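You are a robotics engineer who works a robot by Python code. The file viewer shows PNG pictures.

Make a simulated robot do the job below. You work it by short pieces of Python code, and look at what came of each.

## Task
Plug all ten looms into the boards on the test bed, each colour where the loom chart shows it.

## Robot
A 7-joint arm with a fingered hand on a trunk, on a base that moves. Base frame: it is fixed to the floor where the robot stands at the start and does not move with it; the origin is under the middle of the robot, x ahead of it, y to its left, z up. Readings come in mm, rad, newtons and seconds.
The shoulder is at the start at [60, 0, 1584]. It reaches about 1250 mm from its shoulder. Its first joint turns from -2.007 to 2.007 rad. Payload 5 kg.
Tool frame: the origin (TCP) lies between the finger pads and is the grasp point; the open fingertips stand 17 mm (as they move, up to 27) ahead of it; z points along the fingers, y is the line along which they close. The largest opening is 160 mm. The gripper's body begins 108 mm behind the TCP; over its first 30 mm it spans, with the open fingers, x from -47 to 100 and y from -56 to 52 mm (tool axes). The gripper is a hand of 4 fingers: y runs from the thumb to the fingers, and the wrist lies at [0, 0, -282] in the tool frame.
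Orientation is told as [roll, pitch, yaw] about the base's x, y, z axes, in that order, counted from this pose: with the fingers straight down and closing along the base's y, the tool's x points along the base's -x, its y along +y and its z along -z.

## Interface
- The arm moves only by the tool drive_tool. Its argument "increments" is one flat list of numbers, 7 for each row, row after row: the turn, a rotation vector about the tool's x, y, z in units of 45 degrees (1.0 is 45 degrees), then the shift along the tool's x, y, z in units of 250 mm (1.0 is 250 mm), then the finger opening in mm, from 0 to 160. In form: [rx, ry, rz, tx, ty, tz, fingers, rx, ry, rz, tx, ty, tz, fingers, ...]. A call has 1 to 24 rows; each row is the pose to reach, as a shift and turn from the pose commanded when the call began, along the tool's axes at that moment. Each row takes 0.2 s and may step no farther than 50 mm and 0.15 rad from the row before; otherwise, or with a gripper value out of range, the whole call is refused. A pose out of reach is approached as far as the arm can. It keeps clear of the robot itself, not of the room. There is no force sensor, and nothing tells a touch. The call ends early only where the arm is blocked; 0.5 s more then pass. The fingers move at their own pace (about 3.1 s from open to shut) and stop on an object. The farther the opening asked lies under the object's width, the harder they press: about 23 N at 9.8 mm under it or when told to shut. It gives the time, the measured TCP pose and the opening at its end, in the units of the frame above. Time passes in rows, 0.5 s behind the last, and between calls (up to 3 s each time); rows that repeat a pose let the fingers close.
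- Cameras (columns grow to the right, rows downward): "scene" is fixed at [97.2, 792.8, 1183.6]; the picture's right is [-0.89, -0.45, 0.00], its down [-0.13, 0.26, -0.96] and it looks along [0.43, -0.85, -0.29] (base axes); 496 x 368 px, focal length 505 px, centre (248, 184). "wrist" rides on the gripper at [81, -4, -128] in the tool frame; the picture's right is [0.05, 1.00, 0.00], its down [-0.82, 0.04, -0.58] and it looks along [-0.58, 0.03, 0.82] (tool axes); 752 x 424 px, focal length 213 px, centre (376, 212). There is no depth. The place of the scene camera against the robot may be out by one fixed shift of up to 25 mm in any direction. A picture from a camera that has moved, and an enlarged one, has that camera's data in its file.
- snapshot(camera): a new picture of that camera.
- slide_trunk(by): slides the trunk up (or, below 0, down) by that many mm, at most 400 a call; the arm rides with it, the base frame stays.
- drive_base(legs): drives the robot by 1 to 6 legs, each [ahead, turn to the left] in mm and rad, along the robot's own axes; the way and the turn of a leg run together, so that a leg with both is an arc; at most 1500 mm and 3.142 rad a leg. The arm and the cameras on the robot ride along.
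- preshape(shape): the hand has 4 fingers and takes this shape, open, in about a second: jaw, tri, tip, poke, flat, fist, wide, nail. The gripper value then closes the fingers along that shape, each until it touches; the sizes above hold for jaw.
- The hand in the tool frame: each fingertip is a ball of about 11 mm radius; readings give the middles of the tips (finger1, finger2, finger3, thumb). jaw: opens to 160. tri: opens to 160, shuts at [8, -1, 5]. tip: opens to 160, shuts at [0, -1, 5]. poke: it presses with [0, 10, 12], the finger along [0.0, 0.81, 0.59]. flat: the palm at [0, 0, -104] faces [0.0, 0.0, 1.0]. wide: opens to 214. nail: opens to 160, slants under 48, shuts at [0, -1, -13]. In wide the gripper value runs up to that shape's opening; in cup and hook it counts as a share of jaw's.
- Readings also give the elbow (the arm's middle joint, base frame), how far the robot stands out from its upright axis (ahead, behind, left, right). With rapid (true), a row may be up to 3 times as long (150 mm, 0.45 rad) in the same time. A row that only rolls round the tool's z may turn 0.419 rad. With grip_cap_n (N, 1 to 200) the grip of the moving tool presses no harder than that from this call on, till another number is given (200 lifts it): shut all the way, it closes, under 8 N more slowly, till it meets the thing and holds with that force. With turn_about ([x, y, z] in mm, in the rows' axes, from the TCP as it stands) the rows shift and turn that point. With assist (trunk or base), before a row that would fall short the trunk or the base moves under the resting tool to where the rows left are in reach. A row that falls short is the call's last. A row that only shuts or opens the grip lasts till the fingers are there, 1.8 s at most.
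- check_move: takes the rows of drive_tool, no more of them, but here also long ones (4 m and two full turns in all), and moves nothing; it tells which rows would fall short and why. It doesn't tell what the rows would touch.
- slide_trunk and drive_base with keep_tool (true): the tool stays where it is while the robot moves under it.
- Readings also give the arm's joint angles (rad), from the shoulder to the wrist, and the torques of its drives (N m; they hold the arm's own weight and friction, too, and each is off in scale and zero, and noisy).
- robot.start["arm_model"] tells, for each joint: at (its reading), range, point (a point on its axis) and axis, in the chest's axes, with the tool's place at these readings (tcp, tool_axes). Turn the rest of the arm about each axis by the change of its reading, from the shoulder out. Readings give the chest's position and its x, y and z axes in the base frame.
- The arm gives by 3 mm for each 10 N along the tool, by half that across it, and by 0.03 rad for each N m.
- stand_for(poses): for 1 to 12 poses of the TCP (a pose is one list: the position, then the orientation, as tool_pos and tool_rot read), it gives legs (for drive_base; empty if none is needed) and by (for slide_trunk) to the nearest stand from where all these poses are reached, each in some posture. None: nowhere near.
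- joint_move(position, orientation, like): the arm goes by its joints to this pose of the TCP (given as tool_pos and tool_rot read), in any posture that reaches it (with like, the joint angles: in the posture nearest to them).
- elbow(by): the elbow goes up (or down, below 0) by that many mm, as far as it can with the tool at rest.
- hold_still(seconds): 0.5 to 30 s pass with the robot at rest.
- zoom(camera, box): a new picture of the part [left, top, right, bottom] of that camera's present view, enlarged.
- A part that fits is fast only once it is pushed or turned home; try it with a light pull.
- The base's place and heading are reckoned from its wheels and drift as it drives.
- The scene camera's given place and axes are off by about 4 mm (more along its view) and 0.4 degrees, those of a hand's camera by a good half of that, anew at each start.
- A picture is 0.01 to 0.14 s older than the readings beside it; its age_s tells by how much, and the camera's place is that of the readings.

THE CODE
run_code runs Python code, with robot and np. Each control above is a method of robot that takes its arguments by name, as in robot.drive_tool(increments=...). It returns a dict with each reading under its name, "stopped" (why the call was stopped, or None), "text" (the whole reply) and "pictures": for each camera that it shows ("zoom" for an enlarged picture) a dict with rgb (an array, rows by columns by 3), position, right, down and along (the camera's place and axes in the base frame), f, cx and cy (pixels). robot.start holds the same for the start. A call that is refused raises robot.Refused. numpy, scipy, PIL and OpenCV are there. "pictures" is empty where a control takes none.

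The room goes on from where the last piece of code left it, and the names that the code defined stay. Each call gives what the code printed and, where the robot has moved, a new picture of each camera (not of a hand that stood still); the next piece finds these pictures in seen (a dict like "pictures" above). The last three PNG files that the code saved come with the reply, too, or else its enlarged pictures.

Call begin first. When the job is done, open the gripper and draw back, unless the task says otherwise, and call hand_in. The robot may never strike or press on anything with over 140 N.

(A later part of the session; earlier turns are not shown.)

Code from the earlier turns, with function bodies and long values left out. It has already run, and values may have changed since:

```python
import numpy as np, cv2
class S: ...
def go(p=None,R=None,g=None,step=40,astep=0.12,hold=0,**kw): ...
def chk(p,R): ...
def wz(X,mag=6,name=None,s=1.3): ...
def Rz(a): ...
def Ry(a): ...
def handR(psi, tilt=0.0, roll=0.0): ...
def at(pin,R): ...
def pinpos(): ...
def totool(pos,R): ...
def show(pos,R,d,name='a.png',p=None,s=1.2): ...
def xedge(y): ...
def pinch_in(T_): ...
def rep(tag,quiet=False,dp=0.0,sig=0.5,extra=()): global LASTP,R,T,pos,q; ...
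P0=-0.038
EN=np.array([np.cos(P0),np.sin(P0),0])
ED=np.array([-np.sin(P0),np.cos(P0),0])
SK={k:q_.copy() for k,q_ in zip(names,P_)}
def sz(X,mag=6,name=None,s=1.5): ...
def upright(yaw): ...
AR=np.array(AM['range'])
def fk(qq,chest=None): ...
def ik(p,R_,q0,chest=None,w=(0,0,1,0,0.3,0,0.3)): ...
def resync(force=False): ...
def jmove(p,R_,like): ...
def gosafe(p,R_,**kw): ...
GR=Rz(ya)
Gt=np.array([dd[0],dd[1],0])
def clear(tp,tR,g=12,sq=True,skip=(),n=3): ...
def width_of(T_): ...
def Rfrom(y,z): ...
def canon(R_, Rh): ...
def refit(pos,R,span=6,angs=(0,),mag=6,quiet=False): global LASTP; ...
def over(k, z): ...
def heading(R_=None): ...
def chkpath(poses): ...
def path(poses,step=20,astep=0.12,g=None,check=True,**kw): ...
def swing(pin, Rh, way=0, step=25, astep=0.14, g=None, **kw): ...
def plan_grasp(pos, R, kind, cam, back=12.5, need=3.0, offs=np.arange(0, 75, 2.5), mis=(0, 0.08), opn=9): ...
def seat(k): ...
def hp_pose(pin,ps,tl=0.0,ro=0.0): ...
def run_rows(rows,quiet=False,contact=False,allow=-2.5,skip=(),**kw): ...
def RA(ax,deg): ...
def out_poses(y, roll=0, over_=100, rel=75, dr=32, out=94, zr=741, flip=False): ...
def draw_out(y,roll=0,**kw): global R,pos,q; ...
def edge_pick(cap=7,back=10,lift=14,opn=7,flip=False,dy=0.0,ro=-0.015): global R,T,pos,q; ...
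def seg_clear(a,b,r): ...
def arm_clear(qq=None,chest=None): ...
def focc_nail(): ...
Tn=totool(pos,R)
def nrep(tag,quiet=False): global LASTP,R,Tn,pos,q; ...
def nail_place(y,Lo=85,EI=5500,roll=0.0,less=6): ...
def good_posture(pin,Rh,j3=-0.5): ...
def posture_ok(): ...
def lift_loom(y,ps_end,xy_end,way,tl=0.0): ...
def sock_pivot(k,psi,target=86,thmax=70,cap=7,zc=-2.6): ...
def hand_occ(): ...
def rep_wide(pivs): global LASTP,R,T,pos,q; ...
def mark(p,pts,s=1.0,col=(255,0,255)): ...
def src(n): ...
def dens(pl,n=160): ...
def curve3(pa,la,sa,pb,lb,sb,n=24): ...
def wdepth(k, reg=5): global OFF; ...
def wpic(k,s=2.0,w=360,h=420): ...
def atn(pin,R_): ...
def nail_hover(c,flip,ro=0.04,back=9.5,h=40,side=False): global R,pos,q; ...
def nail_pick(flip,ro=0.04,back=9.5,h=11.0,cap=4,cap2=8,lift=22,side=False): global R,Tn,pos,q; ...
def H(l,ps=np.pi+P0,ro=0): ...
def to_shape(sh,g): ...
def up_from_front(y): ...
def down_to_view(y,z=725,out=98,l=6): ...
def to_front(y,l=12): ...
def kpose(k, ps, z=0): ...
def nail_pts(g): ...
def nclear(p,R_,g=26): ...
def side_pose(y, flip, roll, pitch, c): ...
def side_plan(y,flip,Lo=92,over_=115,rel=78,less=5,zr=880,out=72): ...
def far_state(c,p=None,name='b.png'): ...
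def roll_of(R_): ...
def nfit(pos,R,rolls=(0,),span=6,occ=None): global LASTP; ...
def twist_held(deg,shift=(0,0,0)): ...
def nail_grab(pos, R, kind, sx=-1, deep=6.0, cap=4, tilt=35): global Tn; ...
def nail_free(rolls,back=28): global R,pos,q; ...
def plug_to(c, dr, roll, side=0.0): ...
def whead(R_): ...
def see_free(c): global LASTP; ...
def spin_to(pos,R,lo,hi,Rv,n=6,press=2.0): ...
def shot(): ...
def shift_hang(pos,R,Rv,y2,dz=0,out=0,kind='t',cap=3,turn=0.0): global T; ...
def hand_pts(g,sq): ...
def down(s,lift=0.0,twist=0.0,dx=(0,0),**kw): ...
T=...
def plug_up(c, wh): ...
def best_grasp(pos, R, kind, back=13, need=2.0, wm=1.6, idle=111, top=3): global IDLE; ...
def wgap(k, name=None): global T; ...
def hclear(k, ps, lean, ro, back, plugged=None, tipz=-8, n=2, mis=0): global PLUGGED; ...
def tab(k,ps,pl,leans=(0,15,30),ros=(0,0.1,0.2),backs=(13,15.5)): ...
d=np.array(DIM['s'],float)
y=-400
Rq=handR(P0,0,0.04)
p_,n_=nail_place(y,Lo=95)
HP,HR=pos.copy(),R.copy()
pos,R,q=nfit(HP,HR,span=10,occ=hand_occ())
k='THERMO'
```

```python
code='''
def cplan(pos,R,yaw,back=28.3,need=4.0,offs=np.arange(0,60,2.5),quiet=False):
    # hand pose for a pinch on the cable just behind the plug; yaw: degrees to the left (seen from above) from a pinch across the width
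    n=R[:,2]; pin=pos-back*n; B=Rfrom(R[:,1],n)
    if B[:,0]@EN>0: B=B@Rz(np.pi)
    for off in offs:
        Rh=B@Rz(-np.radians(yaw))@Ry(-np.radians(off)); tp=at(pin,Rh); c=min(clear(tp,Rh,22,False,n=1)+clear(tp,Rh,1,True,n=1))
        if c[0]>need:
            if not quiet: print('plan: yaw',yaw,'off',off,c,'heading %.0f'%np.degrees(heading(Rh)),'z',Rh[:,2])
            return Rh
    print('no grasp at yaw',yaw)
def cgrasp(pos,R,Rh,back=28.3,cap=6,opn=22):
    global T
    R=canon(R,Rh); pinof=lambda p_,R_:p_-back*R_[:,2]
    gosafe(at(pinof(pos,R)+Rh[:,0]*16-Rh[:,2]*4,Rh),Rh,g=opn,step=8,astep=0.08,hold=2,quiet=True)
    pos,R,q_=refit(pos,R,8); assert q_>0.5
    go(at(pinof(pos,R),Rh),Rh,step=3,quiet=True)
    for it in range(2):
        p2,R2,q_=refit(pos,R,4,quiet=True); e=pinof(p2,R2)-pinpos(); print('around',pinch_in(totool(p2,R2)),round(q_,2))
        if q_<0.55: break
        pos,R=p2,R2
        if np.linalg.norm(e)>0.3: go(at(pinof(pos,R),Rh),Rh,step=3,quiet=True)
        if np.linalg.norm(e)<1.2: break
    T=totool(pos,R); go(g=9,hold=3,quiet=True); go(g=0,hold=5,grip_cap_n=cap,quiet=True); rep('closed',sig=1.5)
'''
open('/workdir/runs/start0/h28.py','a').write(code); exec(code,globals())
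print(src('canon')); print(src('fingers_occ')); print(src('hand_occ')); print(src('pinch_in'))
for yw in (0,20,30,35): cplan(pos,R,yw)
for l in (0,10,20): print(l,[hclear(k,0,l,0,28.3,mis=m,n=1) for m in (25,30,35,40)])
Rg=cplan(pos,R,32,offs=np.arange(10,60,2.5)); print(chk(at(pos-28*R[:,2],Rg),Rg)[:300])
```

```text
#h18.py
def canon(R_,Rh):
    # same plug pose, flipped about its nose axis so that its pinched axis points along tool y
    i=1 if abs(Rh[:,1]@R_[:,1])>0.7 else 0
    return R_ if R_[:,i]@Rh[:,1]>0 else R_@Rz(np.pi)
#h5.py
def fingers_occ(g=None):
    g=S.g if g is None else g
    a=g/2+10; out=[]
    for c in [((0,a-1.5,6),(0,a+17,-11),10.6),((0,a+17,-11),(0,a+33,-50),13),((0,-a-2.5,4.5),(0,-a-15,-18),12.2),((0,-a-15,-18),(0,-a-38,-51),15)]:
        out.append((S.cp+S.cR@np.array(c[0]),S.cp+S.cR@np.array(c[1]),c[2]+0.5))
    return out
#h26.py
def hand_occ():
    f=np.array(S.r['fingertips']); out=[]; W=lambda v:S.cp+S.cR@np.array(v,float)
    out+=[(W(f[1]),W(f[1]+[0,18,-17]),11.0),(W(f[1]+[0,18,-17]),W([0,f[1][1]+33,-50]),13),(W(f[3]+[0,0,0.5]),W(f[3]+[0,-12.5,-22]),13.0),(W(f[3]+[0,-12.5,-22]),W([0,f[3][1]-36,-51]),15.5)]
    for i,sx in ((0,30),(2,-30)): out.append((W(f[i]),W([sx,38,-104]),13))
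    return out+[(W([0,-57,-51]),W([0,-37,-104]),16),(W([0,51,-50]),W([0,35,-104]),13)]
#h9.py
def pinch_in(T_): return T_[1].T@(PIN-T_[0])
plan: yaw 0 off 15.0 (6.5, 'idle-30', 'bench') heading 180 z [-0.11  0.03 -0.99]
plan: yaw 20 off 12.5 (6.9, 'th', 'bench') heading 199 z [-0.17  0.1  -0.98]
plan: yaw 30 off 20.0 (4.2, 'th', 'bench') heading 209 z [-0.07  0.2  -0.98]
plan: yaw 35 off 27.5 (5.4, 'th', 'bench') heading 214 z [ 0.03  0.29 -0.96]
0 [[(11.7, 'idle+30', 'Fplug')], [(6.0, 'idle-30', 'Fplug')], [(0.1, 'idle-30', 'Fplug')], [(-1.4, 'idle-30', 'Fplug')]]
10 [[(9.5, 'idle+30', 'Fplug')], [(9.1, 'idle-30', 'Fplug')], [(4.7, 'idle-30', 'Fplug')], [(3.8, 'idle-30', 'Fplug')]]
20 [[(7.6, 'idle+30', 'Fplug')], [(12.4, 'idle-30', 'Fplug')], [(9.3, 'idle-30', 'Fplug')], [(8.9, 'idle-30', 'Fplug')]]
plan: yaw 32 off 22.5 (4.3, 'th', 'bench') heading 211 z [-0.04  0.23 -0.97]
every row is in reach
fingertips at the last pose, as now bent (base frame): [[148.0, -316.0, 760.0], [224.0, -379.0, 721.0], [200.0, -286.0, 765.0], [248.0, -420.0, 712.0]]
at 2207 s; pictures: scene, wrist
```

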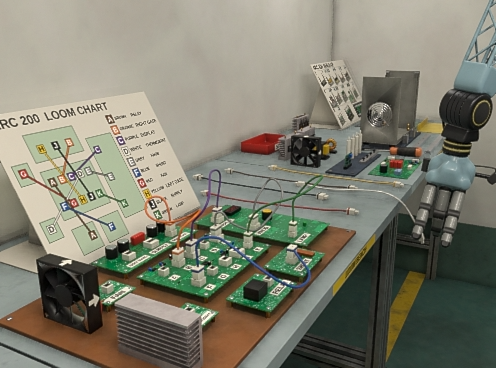

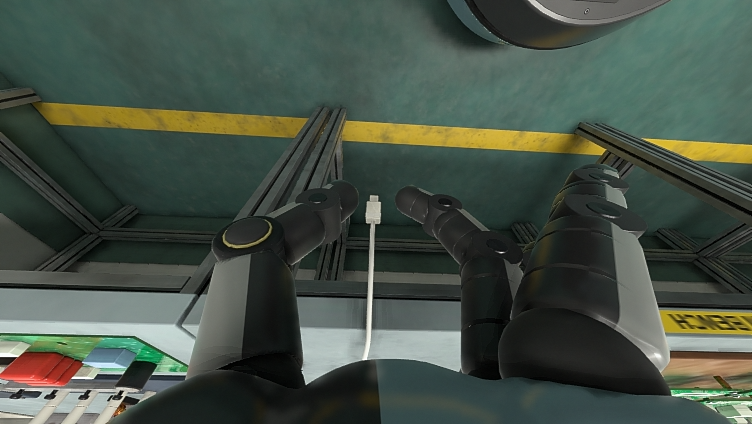

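```python
Rg=cplan(pos,R,28,offs=np.arange(10,60,2.5))
cgrasp(pos,R,Rg,cap=6); show(pos,R,d,s=1.5); print(S.r['fingertips'])
```

```text
plan: yaw 28 off 20.0 (6.1, 'th', 'bench') heading 207 z [-0.06  0.19 -0.98]
plug [ 226.62 -402.95  689.02] nose [-0.38  0.03 -0.92] width [0.   1.   0.03] q 0.65
around [ -0.68   0.18 -29.32] 0.63
around [ -0.49  -0.45 -27.89] 0.62
closed g 0.1 pin [  0.26  -0.4  -29.82] piv 70.7 wdir [-0.34  0.93  0.11] q 0.62 idle [108.8  -2.8] [113.9  -6.2]
[[30.0, 108.8, -2.8], [0.4, 10.6, 6.7], [-31.2, 113.9, -6.2], [0.0, -12.7, 6.3]]
at 2216 s; pictures: scene, wrist, a.png
```

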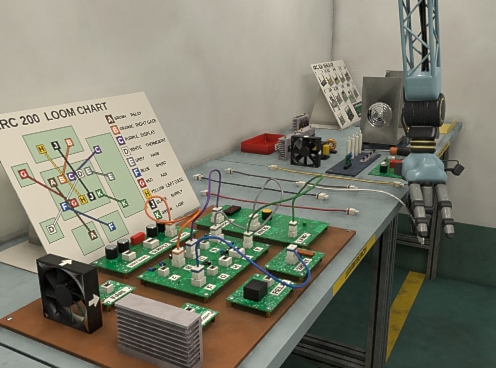

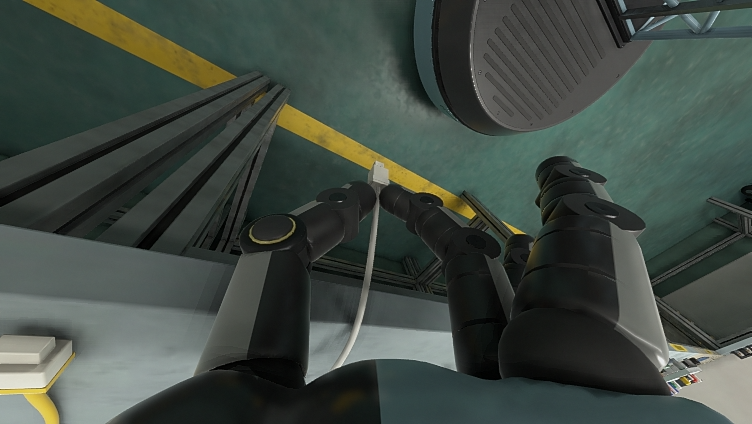

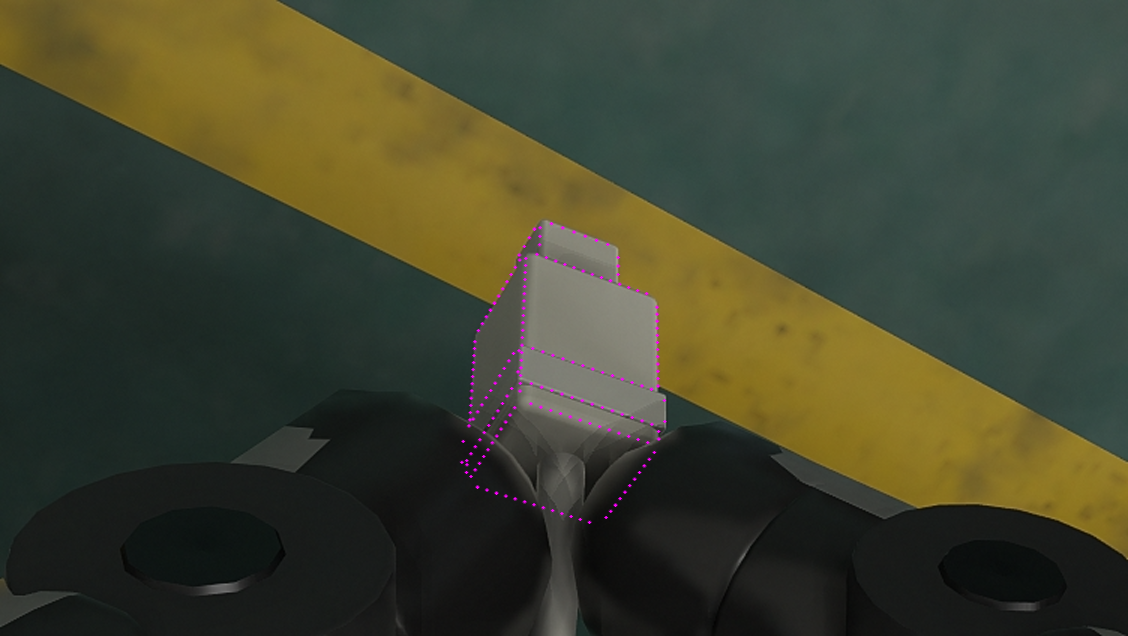

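```python
go(g=0,hold=5,grip_cap_n=12,quiet=True); rep('cap12',sig=1.5)
Rh=H(5,np.pi+P0+0.3); x0=pinpos()[0]
path([(at([x0-10,y,775],Rh),Rh)],step=10,astep=0.05); rep('up1',sig=1.5)
path([(at([240,y,880],Rh),Rh)],step=15,astep=0.05); rep('up2',sig=1.5)
show(pos,R,d,s=1.5); print(T[1],S.r['joint angles'])
```

```text
cap12 g 0.1 pin [  0.65  -0.4  -30.09] piv 70.4 wdir [-0.34  0.93  0.11] q 0.60 idle [98.1  2.7] [97.8  3.2]
up1 g 0.1 pin [  0.74  -0.48 -30.1 ] piv 68.7 wdir [-0.34  0.93  0.11] q 0.65 idle [98.1  2.7] [97.8  3.2]
up2 g 0.1 pin [  1.03  -0.53 -30.39] piv 68.4 wdir [-0.33  0.94  0.11] q 0.65 idle [98.1  2.7] [97.8  3.2]
[[ 0.87 -0.33  0.37]
 [ 0.35  0.94  0.02]
 [-0.35  0.11  0.93]] [0.778, 0.995, -0.084, 2.058, -1.943, -0.166, -0.735]
at 2221 s; pictures: scene, wrist, a.png
```

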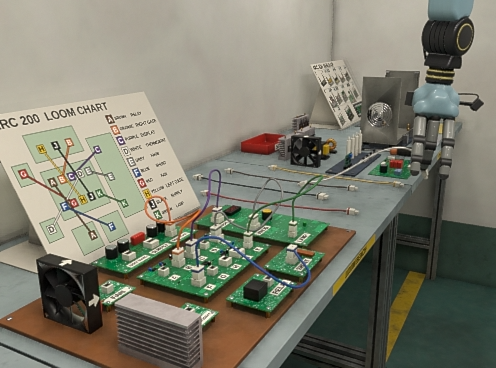

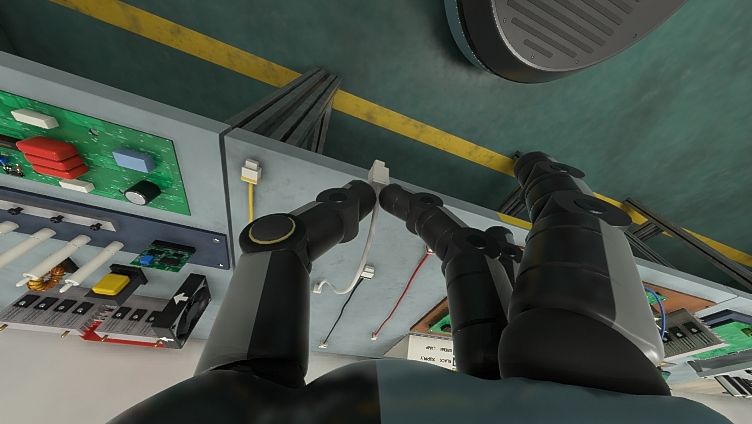

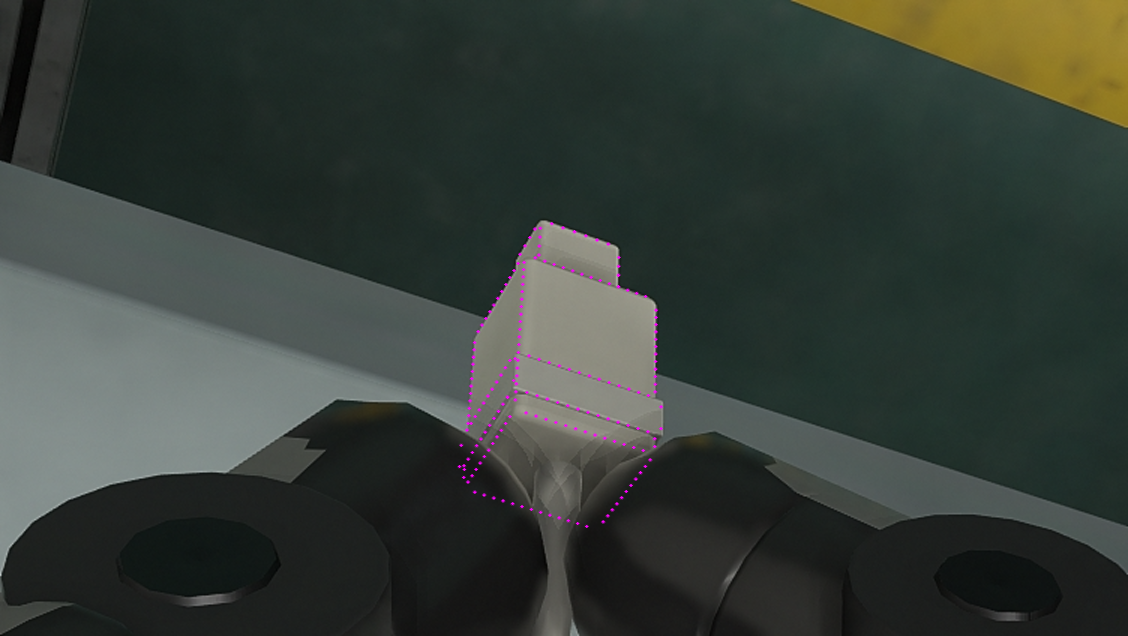

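```python
Rw=upright(P0); cands=[]
for Rw in (upright(P0),upright(P0+np.pi)):
    Rh=Rw@T[1].T; pp=SK[k]+[0,0,0]-Rh@T[0]; print(np.degrees(heading(Rh)),clear(pp,Rh,1,True,skip=(k,)),chk(pp,Rh)[:60])
    if np.cos(heading(Rh))>0: RhG=Rh
Rh=H(5,np.pi+P0+0.3)
path([(at([400,y,1120],Rh),Rh)],step=18,astep=0.07); rep('lifted',sig=1.5)
pb=sz([430,-400,930],2,'b.png',2.0)
```

```text
198.32477170906367 [(-19.2, 'idle+30', 'sink'), (26.8, 'f2nail', 'thermob'), (29.2, 'idle+30', 'bed')] every row is in reach
fingertips at the last pose, as now be
18.324771709063665 [(2.1, 'idle+30', 'Fplug'), (8.8, 'idle+30', 'F'), (16.7, 'idle+30', 'main')] every row is in reach
fingertips at the last pose, as now be
lifted g 0.1 pin [  1.02  -0.5  -30.47] piv 68.6 wdir [-0.33  0.94  0.1 ] q 0.51 idle [98.1  2.7] [96.2  3.1]
at 2226 s; pictures: scene, wrist, b.png
```

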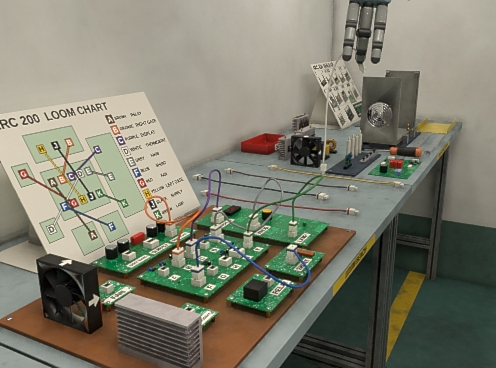

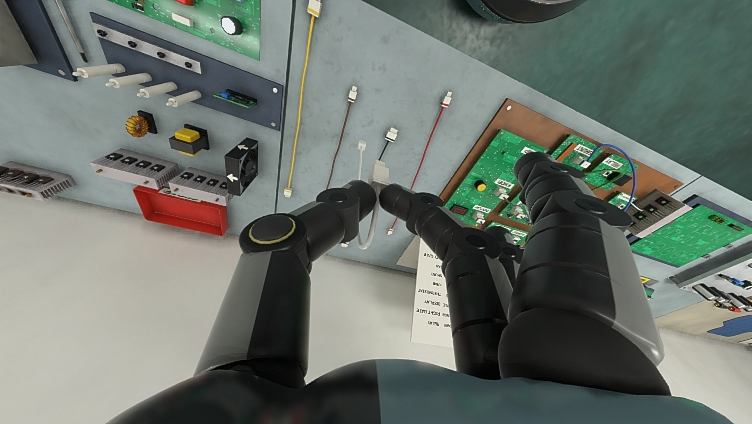

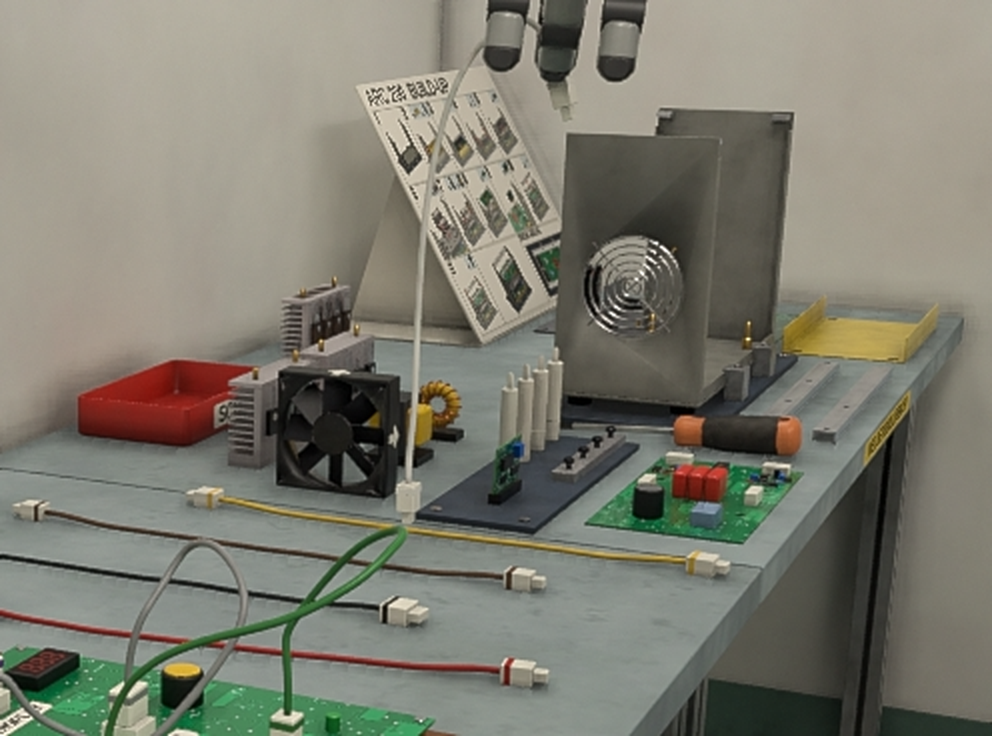

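```python
Rt=handR(heading(RhG),-0.15)
swing([350,-330,1140],Rt,step=16,astep=0.09); print(S.r['joint angles'])
path([(at([330,0,1140],RhG),RhG),(at([320,270,1100],RhG),RhG),(at([320,270,920],RhG),RhG)],step=20,astep=0.06); go(hold=3,quiet=True); rep('front',sig=1.5); print(S.r['joint angles'])
show(pos,R,d,s=1.2)
```

```text
[-0.367, 1.121, -1.299, 1.977, -2.07, -1.134, 2.95]
would fall short: row 1, 2, 3 (row 1: the arm would meet the robot's body; short by 108.0 mm and 0.087 rad; another posture of the arm reaches the last pose; with assist the robot looks for a place from which the rows are in reach)
fingertips at the last pose, as now bent (base frame): [[374.0, 193.0, 911.0], [320.0, 263.0, 922.0], [321.0, 176.0, 933.0], [313.0, 286.0, 924.0]]
Traceback (most recent call last):
  File "code373", line 3, in <module>
    path([(at([330,0,1140],RhG),RhG),(at([320,270,1100],RhG),RhG),(at([320,270,920],RhG),RhG)],step=20,astep=0.06); go(hold=3,quiet=True); rep('front',sig=1.5); print(S.r['joint angles'])
    ~~~~^^^^^^^^^^^^^^^^^^^^^^^^^^^^^^^^^^^^^^^^^^^^^^^^^^^^^^^^^^^^^^^^^^^^^^^^^^^^^^^^^^^^^^^^^^^^^^^^^^^^^^^^^^
RuntimeError: not in reach
at 2235 s; pictures: scene, wrist
```

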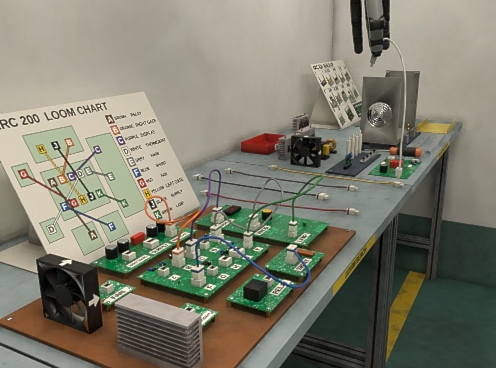

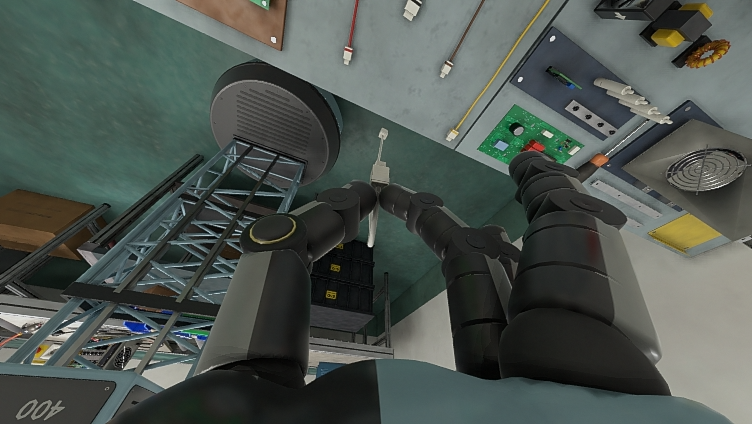

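```python
print(src('jmove')); print(src('ik'))
Rt=handR(heading(RhG),-0.1); pt=at([440,-290,1170],Rt)
qq,e_=ik(GR.T@(pt-Gt),GR.T@Rt,np.array([0.3,0.7,-0.3,1.9,0.37,0.6,0.7]),w=(0,0,5,0,0.05,0,0.02)); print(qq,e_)
print(chk(pt,Rt)[:200])
```

```text
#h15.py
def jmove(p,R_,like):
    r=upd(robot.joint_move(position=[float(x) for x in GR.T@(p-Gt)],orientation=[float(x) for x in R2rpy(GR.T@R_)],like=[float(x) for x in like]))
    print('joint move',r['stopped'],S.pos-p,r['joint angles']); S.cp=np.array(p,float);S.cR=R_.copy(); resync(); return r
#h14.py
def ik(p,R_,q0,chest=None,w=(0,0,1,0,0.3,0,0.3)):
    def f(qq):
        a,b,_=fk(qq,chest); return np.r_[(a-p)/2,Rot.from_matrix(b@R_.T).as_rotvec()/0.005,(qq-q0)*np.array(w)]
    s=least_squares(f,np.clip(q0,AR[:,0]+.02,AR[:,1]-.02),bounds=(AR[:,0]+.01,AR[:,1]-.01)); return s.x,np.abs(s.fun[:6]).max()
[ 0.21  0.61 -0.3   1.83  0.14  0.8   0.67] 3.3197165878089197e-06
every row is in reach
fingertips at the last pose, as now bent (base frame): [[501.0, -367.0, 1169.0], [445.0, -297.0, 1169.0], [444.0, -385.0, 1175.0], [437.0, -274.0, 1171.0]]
at 2237 s; pictures: scene, wrist
```

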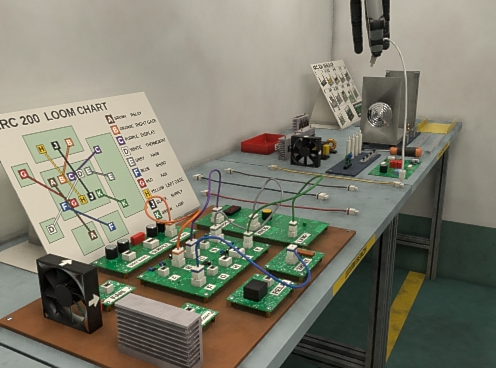

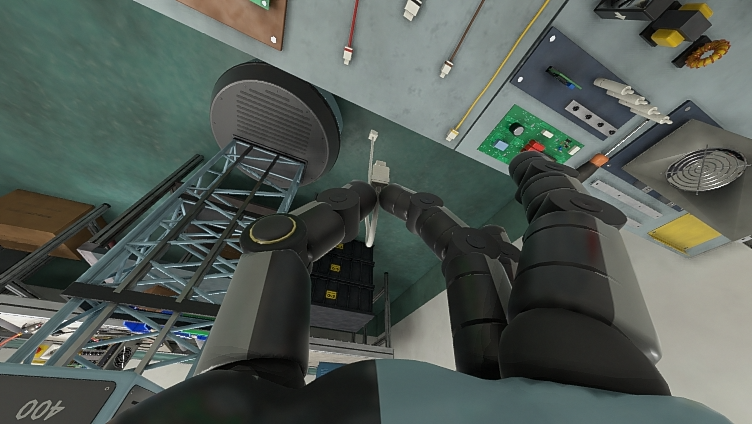

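```python
gosafe(pt,Rt,step=15,quiet=True); q0=np.array(S.r['joint angles']); print(q0)
for t in np.linspace(0,1,9):
    a,b,_=fk(q0+(qq-q0)*t,None); print(round(t,2),a.round(0),b[:,2],'%.0f'%np.degrees(heading(b)))
```

```text
[-0.46  1.38 -1.55  1.83 -1.85 -1.49  3.  ]
0.0 [ 450. -272. 1176.] [-0.1  -0.03 -0.99] 20
0.12 [ 522. -328. 1147.] [ 0.21 -0.1  -0.97] 30
0.25 [ 577. -385. 1148.] [ 0.44 -0.22 -0.87] 31
0.38 [ 597. -444. 1162.] [ 0.54 -0.4  -0.75] 27
0.5 [ 580. -491. 1173.] [ 0.48 -0.56 -0.67] 20
0.62 [ 538. -507. 1170.] [ 0.31 -0.64 -0.7 ] 16
0.75 [ 490. -477. 1157.] [ 0.12 -0.58 -0.81] 14
0.88 [ 456. -400. 1152.] [-0.03 -0.36 -0.93] 15
1.0 [ 442. -287. 1176.] [-0.1  -0.03 -0.99] 19
at 2239 s; pictures: scene, wrist
```

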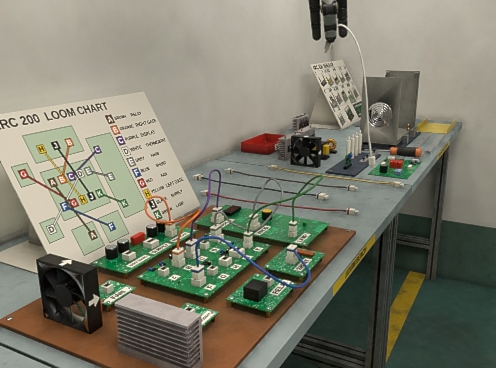

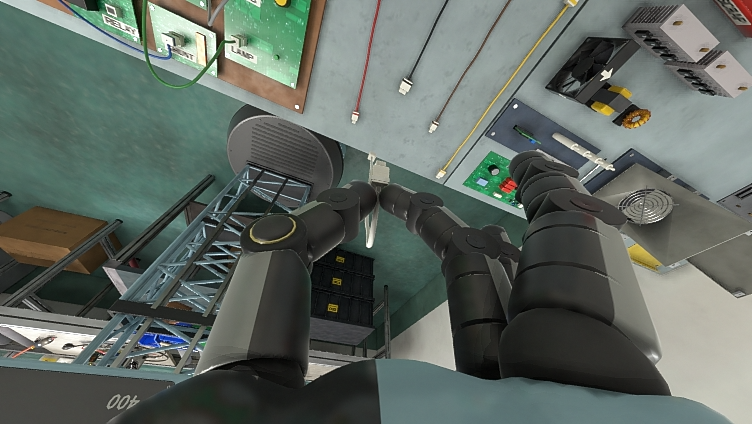

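```python
def trace(qa,qb,n=7):
    for t in np.linspace(0,1,n):
        a,b,_=fk(qa+(qb-qa)*t,None); print('  ',round(t,2),a.round(0),b[:,2],'%.0f'%np.degrees(heading(b)))
qa=np.array([0.0,0.85,-0.55,1.95,-1.9,-0.15,2.8]); qb=qa.copy(); qb[4:]=[0.2,0.15,0.7]
qa[0]=-0.2; qb[0]=-0.2
trace(q0,qa); print(); trace(qa,qb); print(); trace(qb,qq)
```

```text
0.0 [ 450. -272. 1176.] [-0.1  -0.03 -0.99] 20
   0.17 [ 453. -295. 1130.] [-0.05 -0.06 -1.  ] 22
   0.33 [ 461. -302. 1091.] [ 0.   -0.1  -0.99] 24
   0.5 [ 477. -297. 1061.] [ 0.06 -0.14 -0.99] 26
   0.67 [ 500. -280. 1045.] [ 0.14 -0.19 -0.97] 29
   0.83 [ 528. -255. 1045.] [ 0.22 -0.24 -0.95] 31
   1.0 [ 560. -224. 1062.] [ 0.31 -0.29 -0.9 ] 33

   0.0 [ 560. -224. 1062.] [ 0.31 -0.29 -0.9 ] 33
   0.17 [ 572. -236. 1071.] [ 0.35 -0.34 -0.87] 32
   0.33 [ 574. -250. 1078.] [ 0.36 -0.39 -0.85] 32
   0.5 [ 567. -262. 1081.] [ 0.34 -0.43 -0.84] 32
   0.67 [ 554. -268. 1079.] [ 0.29 -0.45 -0.85] 32
   0.83 [ 540. -265. 1073.] [ 0.24 -0.44 -0.87] 32
   1.0 [ 529. -253. 1064.] [ 0.2  -0.39 -0.9 ] 32

   0.0 [ 529. -253. 1064.] [ 0.2  -0.39 -0.9 ] 32
   0.17 [ 515. -259. 1074.] [ 0.14 -0.34 -0.93] 29
   0.33 [ 501. -265. 1087.] [ 0.08 -0.28 -0.96] 27
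   0.5 [ 487. -270. 1104.] [ 0.03 -0.22 -0.98] 24
   0.67 [ 472. -276. 1125.] [-0.02 -0.16 -0.99] 22
   0.83 [ 458. -281. 1149.] [-0.06 -0.09 -0.99] 21
   1.0 [ 442. -287. 1176.] [-0.1  -0.03 -0.99] 19
at 2239 s; pictures: none, as the robot has not moved
```

```python
code='''
def trace(qa,qb,n=5):
    for t in np.linspace(0,1,n):
        a,b,_=fk(qa+(qb-qa)*t,None); print('  ',round(t,2),a.round(0),b[:,2],'%.0f'%np.degrees(heading(b)))
def jto(q_):
    a,b,_=fk(np.array(q_,float),None); return jmove(GR@a+Gt,GR@b,q_)
'''
open('/workdir/runs/start0/h28.py','a').write(code); exec(code,globals())
qa=np.array([-0.05,0.55,-0.55,1.95,-1.9,-0.15,2.8]); qb=qa.copy(); qb[4:]=[0.2,0.15,0.7]
trace(q0,qa); trace(qb,qq)
zmin=min(fk(q0+(qa-q0)*t,None)[0][2] for t in np.linspace(0,1,9)); print(zmin); assert zmin>1110
jto(qa); jto(qb); print(S.r['joint angles'])
gosafe(pt,Rt,step=15,astep=0.06,quiet=True); print(S.r['joint angles']); rep('flipped',sig=1.5); show(pos,R,d)
```

```text
0.0 [ 450. -272. 1176.] [-0.1  -0.03 -0.99] 20
   0.25 [ 463. -315. 1141.] [ 0.04 -0.05 -1.  ] 21
   0.5 [ 495. -329. 1134.] [ 0.19 -0.11 -0.97] 21
   0.75 [ 542. -328. 1172.] [ 0.36 -0.2  -0.91] 19
   1.0 [ 587. -320. 1260.] [ 0.52 -0.32 -0.79] 15
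   0.0 [ 553. -343. 1252.] [ 0.4  -0.41 -0.82] 14
   0.25 [ 528. -332. 1221.] [ 0.28 -0.33 -0.9 ] 17
   0.5 [ 500. -318. 1198.] [ 0.16 -0.23 -0.96] 18
   0.75 [ 471. -303. 1183.] [ 0.03 -0.13 -0.99] 19
   1.0 [ 442. -287. 1176.] [-0.1  -0.03 -0.99] 19
1133.1837626494275
joint move None [-0.27 -0.74 -0.48] [-0.147, 0.578, -0.648, 1.946, -1.813, -0.199, 2.747]
Traceback (most recent call last):
  File "code377", line 12, in <module>
    jto(qa); jto(qb); print(S.r['joint angles'])
             ~~~^^^^
Refused: it found no way there; nothing moved
at 2247 s; pictures: scene, wrist
```

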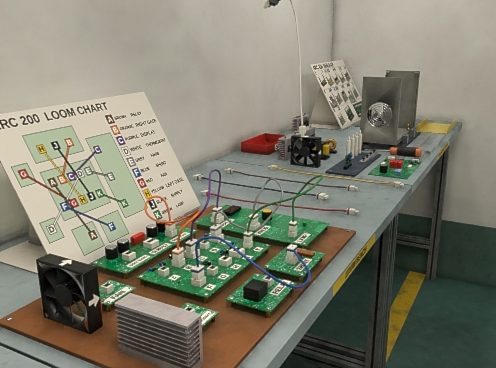

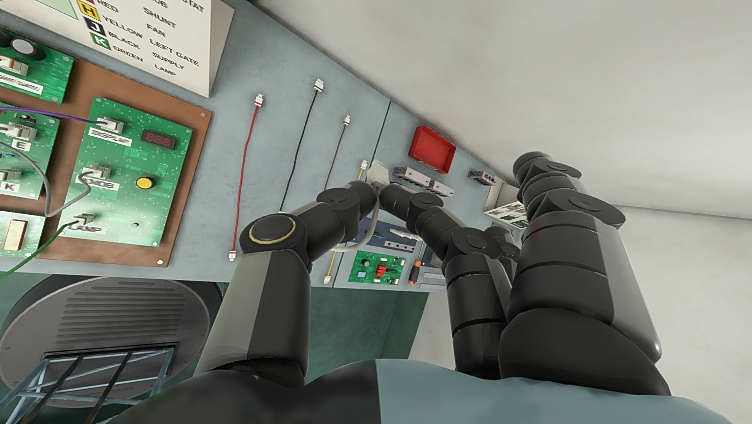

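```python
q0=np.array(S.r['joint angles']); trace(q0,qq,7); print(AR)
for tg in (qq,(qq+qb)/2,np.array([0.1,0.65,-0.4,1.9,-0.3,0.4,1.2])):
    try: jto(tg); break
    except robot.Refused as ex: print(tg,ex)
print(S.r['joint angles'],pinpos())
```

```text
0.0 [ 594. -302. 1260.] [ 0.53 -0.31 -0.79] 17
   0.17 [ 596. -350. 1271.] [ 0.52 -0.45 -0.73] 13
   0.33 [ 571. -391. 1268.] [ 0.41 -0.56 -0.72] 11
   0.5 [ 529. -410. 1249.] [ 0.25 -0.59 -0.77] 12
   0.67 [ 484. -398. 1220.] [ 0.08 -0.51 -0.86] 14
   0.83 [ 451. -354. 1191.] [-0.05 -0.31 -0.95] 16
   1.0 [ 441. -285. 1175.] [-0.1  -0.03 -0.99] 19
[[-1.95  1.95]
 [-0.31  2.71]
 [-2.57  2.57]
 [ 0.03  2.57]
 [-2.86  2.86]
 [-2.01  2.01]
 [-3.    3.  ]]
[ 0.21  0.61 -0.3   1.83  0.14  0.8   0.67] it found no way there; nothing moved
[ 0.08  0.58 -0.43  1.89  0.17  0.47  0.69] it found no way there; nothing moved
[ 0.1   0.65 -0.4   1.9  -0.3   0.4   1.2 ] it found no way there; nothing moved
[-0.147, 0.578, -0.648, 1.946, -1.813, -0.199, 2.747] [ 587.63 -325.83 1255.51]
at 2248 s; pictures: scene, wrist
```

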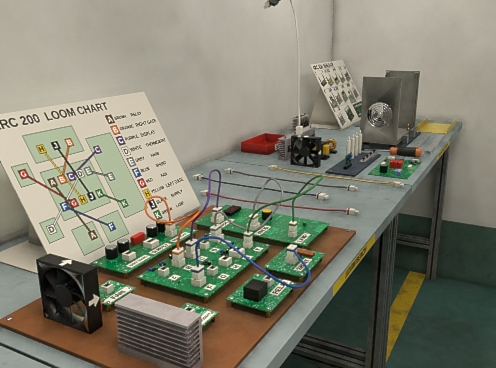

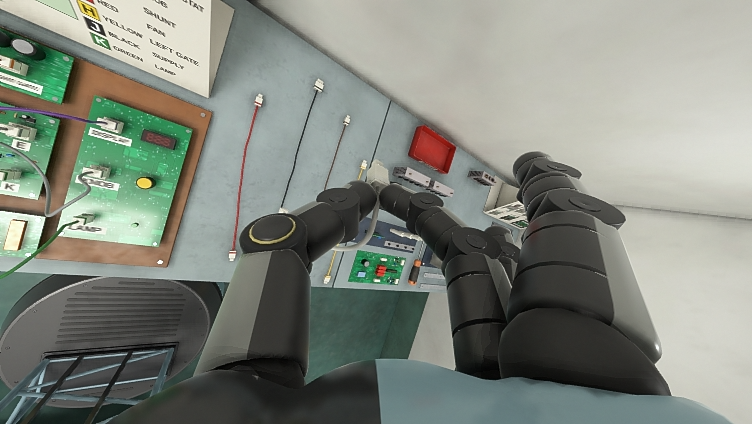

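```python
code='''
def jfollow(qb,n=5,step=22,astep=0.09):
    qa=np.array(S.r['joint angles']); poses=[]
    for t in np.linspace(0,1,n+1)[1:]:
        a,b,_=fk(qa+(np.array(qb)-qa)*t,None); poses.append((GR@a+Gt,GR@b))
    path(poses,step=step,astep=astep); print(S.r['joint angles'],pinpos().round(0))
'''
open('/workdir/runs/start0/h28.py','a').write(code); exec(code,globals())
qc=np.array([-0.3,0.6,-0.4,1.95,-1.75,0.45,2.7]); qd=np.array([-0.1,0.6,-0.3,1.9,-0.7,0.6,1.7])
trace(q0,qc); trace(qc,qd); trace(qd,qq)
jfollow(qc)
```

```text
0.0 [ 594. -302. 1260.] [ 0.53 -0.31 -0.79] 17
   0.25 [ 615. -275. 1258.] [ 0.54 -0.39 -0.75] 17
   0.5 [ 631. -244. 1261.] [ 0.55 -0.46 -0.7 ] 18
   0.75 [ 643. -211. 1266.] [ 0.56 -0.53 -0.64] 19
   1.0 [ 650. -176. 1274.] [ 0.57 -0.59 -0.57] 20
   0.0 [ 650. -176. 1274.] [ 0.57 -0.59 -0.57] 20
   0.25 [ 621. -208. 1262.] [ 0.45 -0.64 -0.62] 20
   0.5 [ 589. -229. 1244.] [ 0.33 -0.65 -0.69] 20
   0.75 [ 556. -238. 1224.] [ 0.2  -0.61 -0.76] 20
   1.0 [ 527. -233. 1204.] [ 0.09 -0.53 -0.84] 19
   0.0 [ 527. -233. 1204.] [ 0.09 -0.53 -0.84] 19
   0.25 [ 494. -258. 1193.] [-0.02 -0.45 -0.89] 19
   0.5 [ 467. -273. 1183.] [-0.09 -0.33 -0.94] 19
   0.75 [ 449. -281. 1177.] [-0.12 -0.19 -0.98] 18
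   1.0 [ 441. -285. 1175.] [-0.1  -0.03 -0.99] 19
[-0.272, 0.592, -0.333, 1.948, -1.754, 0.48, 2.683] [ 653. -184. 1271.]
at 2251 s; pictures: scene, wrist
```

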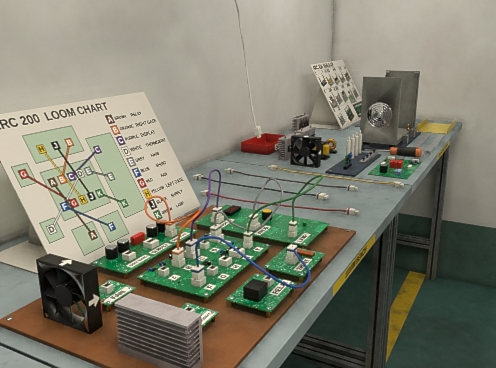

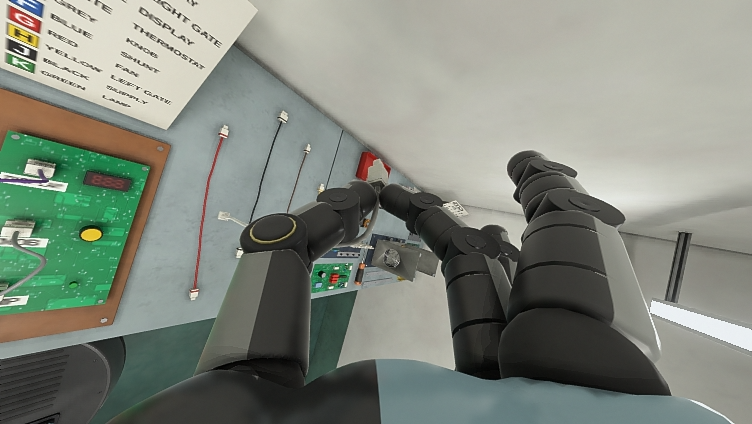

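```python
jfollow(qd,step=15,astep=0.06); jfollow(qq,step=15,astep=0.06); go(hold=3,quiet=True); resync(); rep('flipped',sig=1.5); show(pos,R,d)
print(chkpath([(at([330,0,1140],RhG),RhG),(at([320,270,1100],RhG),RhG),(at([320,270,920],RhG),RhG)])[:300])
```

```text
[0.026, 0.581, -0.103, 1.904, -0.859, 0.667, 1.822] [ 526. -240. 1198.]
[0.602, 0.604, 0.246, 1.834, -0.284, 0.813, 1.031] [ 439. -288. 1168.]
flipped g 0.1 pin [ -0.31  -0.36 -29.77] piv 70.8 wdir [-0.69  0.69  0.24] q 0.62 idle [93.7  3.9] [95.5  4.8]
every row is in reach
fingertips at the last pose, as now bent (base frame): [[371.0, 192.0, 910.0], [317.0, 261.0, 920.0], [319.0, 173.0, 931.0], [310.0, 284.0, 923.0]]
at 2264 s; pictures: scene, wrist, a.png
```

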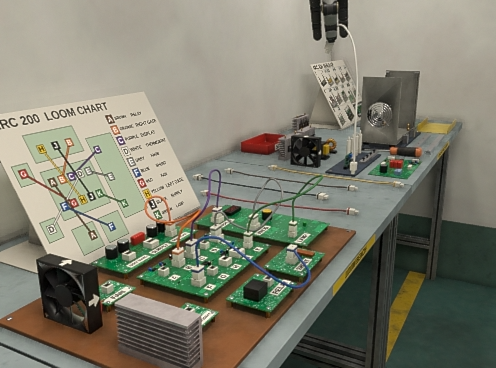

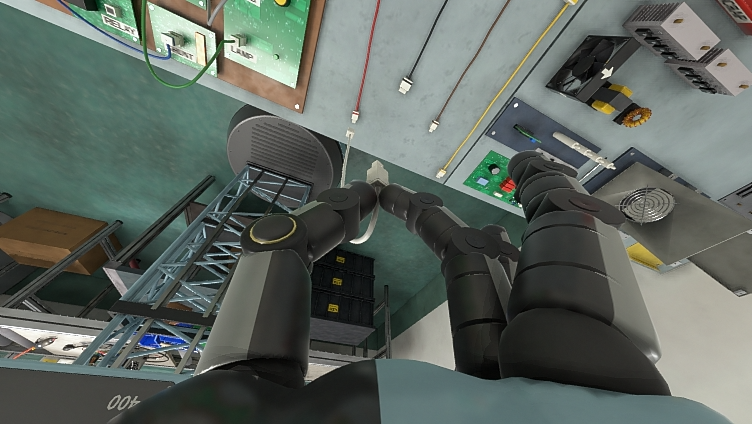

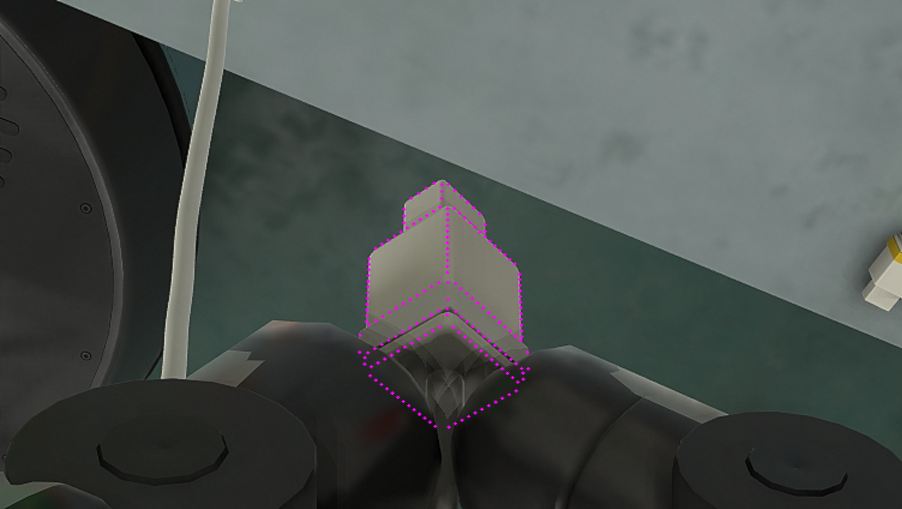

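```python
go(g=0,hold=3,grip_cap_n=16,quiet=True); rep('cap16',sig=1.5)
def goal(k,near):
    Rh=max([upright(P0)@T[1].T,upright(P0+np.pi)@T[1].T],key=lambda R_:np.cos(heading(R_)-np.radians(near))); pp=SK[k]-Rh@T[0]
    print('heading %.0f'%np.degrees(heading(Rh)),'z',Rh[:,2],clear(pp,Rh,1 if pinch_in(T)[2]<-22 else width_of(T)-3,True,skip=(k,))); return Rh
RhG=goal(k,30)
print(chkpath([(at([330,0,1140],RhG),RhG),(at([320,270,1100],RhG),RhG),(at([320,270,920],RhG),RhG),(at([446,293,870],RhG),RhG)])[:300])
```

```text
cap16 g 0.1 pin [ -0.2   -0.49 -29.31] piv 69.7 wdir [-0.64  0.72  0.26] q 0.66 idle [93.7  3.9] [95.5  4.8]
heading 42 z [-0.24 -0.25 -0.94] [(12.6, 'idle-30', 'Fplug'), (17.1, 'th', 'sink'), (22.1, 'idle+30', 'main')]
every row is in reach
fingertips at the last pose, as now bent (base frame): [[524.0, 246.0, 865.0], [447.0, 288.0, 870.0], [483.0, 207.0, 885.0], [431.0, 306.0, 872.0]]
at 2265 s; pictures: scene, wrist, 2872_zoom.png
```

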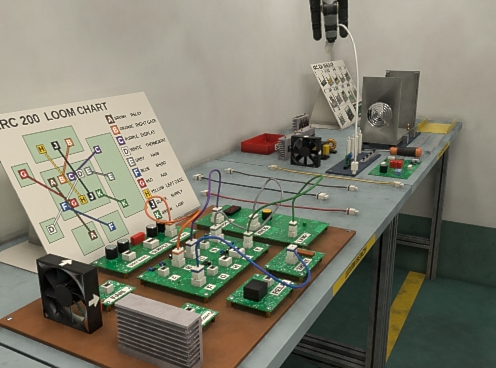

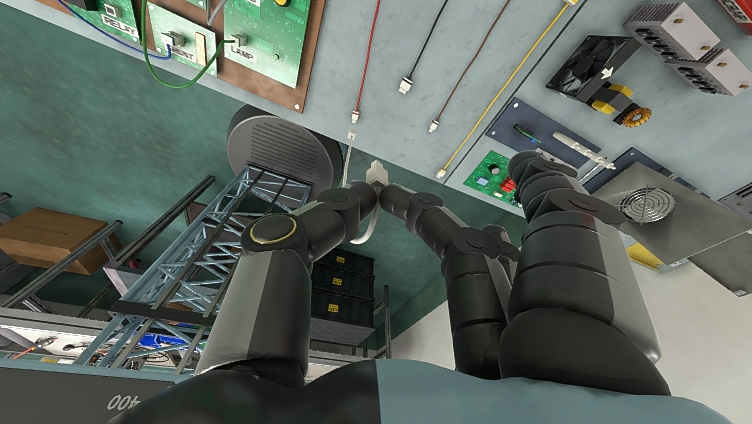

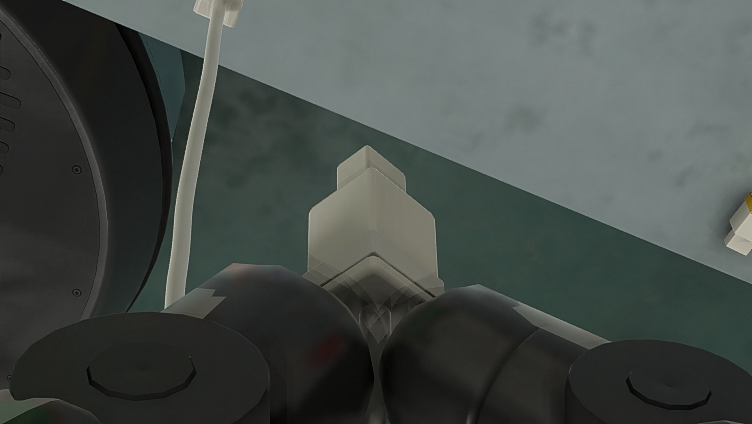

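```python
path([(at([340,-200,1150],RhG),RhG),(at([330,0,1150],RhG),RhG),(at([325,270,1100],RhG),RhG),(at([330,275,920],RhG),RhG)],step=20,astep=0.06); go(hold=3,quiet=True); rep('front',sig=1.5); print(S.r['joint angles'])
show(pos,R,d,s=1.2); RhG=goal(k,30)
```

```text
front g 0.1 pin [ -0.26  -0.44 -29.27] piv 68.1 wdir [-0.65  0.71  0.28] q 0.66 idle [93.7  3.9] [95.5  4.8]
[-0.386, 1.031, 0.291, 1.838, -0.51, 0.721, 1.859]
heading 43 z [-0.26 -0.27 -0.93] [(13.2, 'idle-30', 'Fplug'), (16.7, 'th', 'sink'), (21.7, 'idle+30', 'main')]
at 2277 s; pictures: scene, wrist, a.png
```

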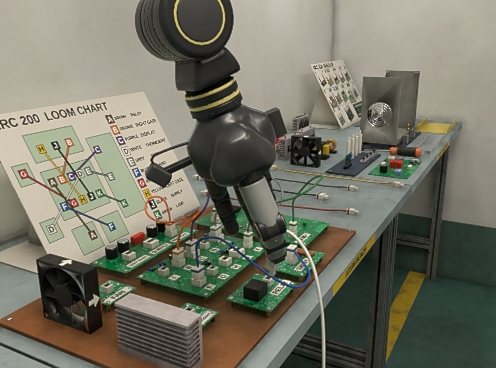

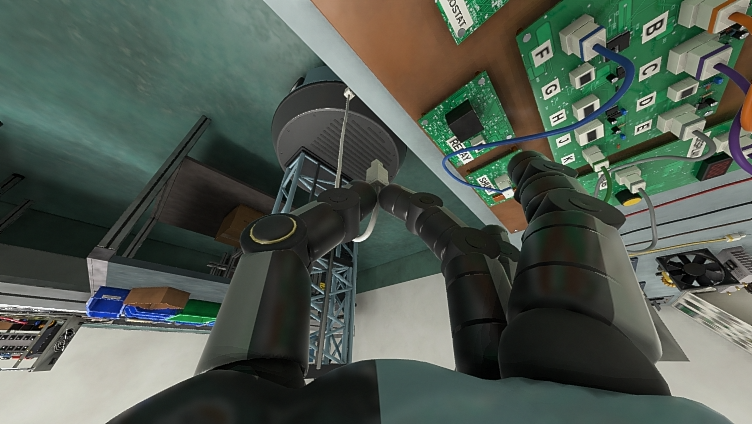

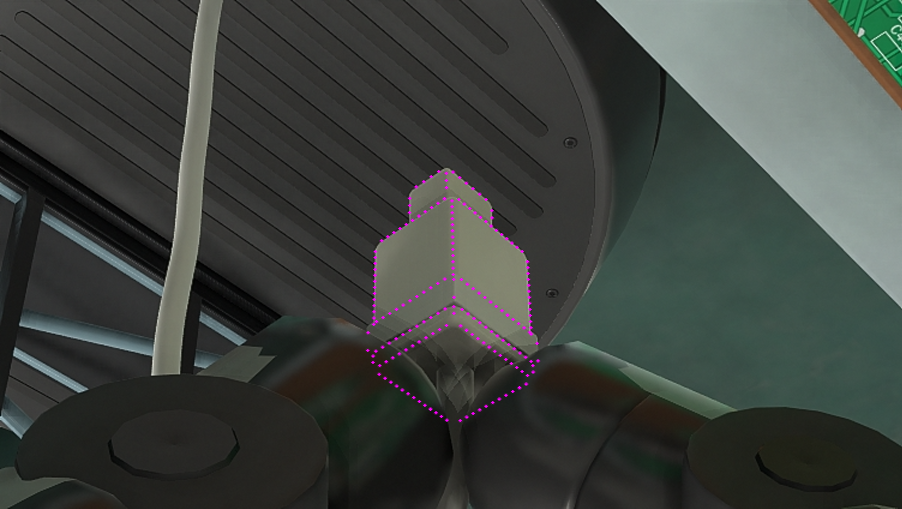

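```python
path([(at([446,293,900],RhG),RhG)],step=12); rep('in',sig=1.5)
p,Rh=over(k,22); gosafe(p,Rh,step=8,quiet=True); rep('low',sig=1.5)
pb=sz(SK[k]+[0,0,20],4,'b.png',1.8); pa=wz(SK[k]+[0,0,15],4,'a.png',1.3)
```

```text
in g 0.1 pin [ -0.3   -0.4  -29.22] piv 68.1 wdir [-0.65  0.7   0.28] q 0.64 idle [93.7  3.9] [95.5  4.8]
low g 0.1 pin [ -0.09  -0.68 -29.52] piv 68.0 wdir [-0.65  0.7   0.28] q 0.63 idle [93.7  3.9] [95.5  4.8]
at 2282 s; pictures: scene, wrist, b.png, a.png
```

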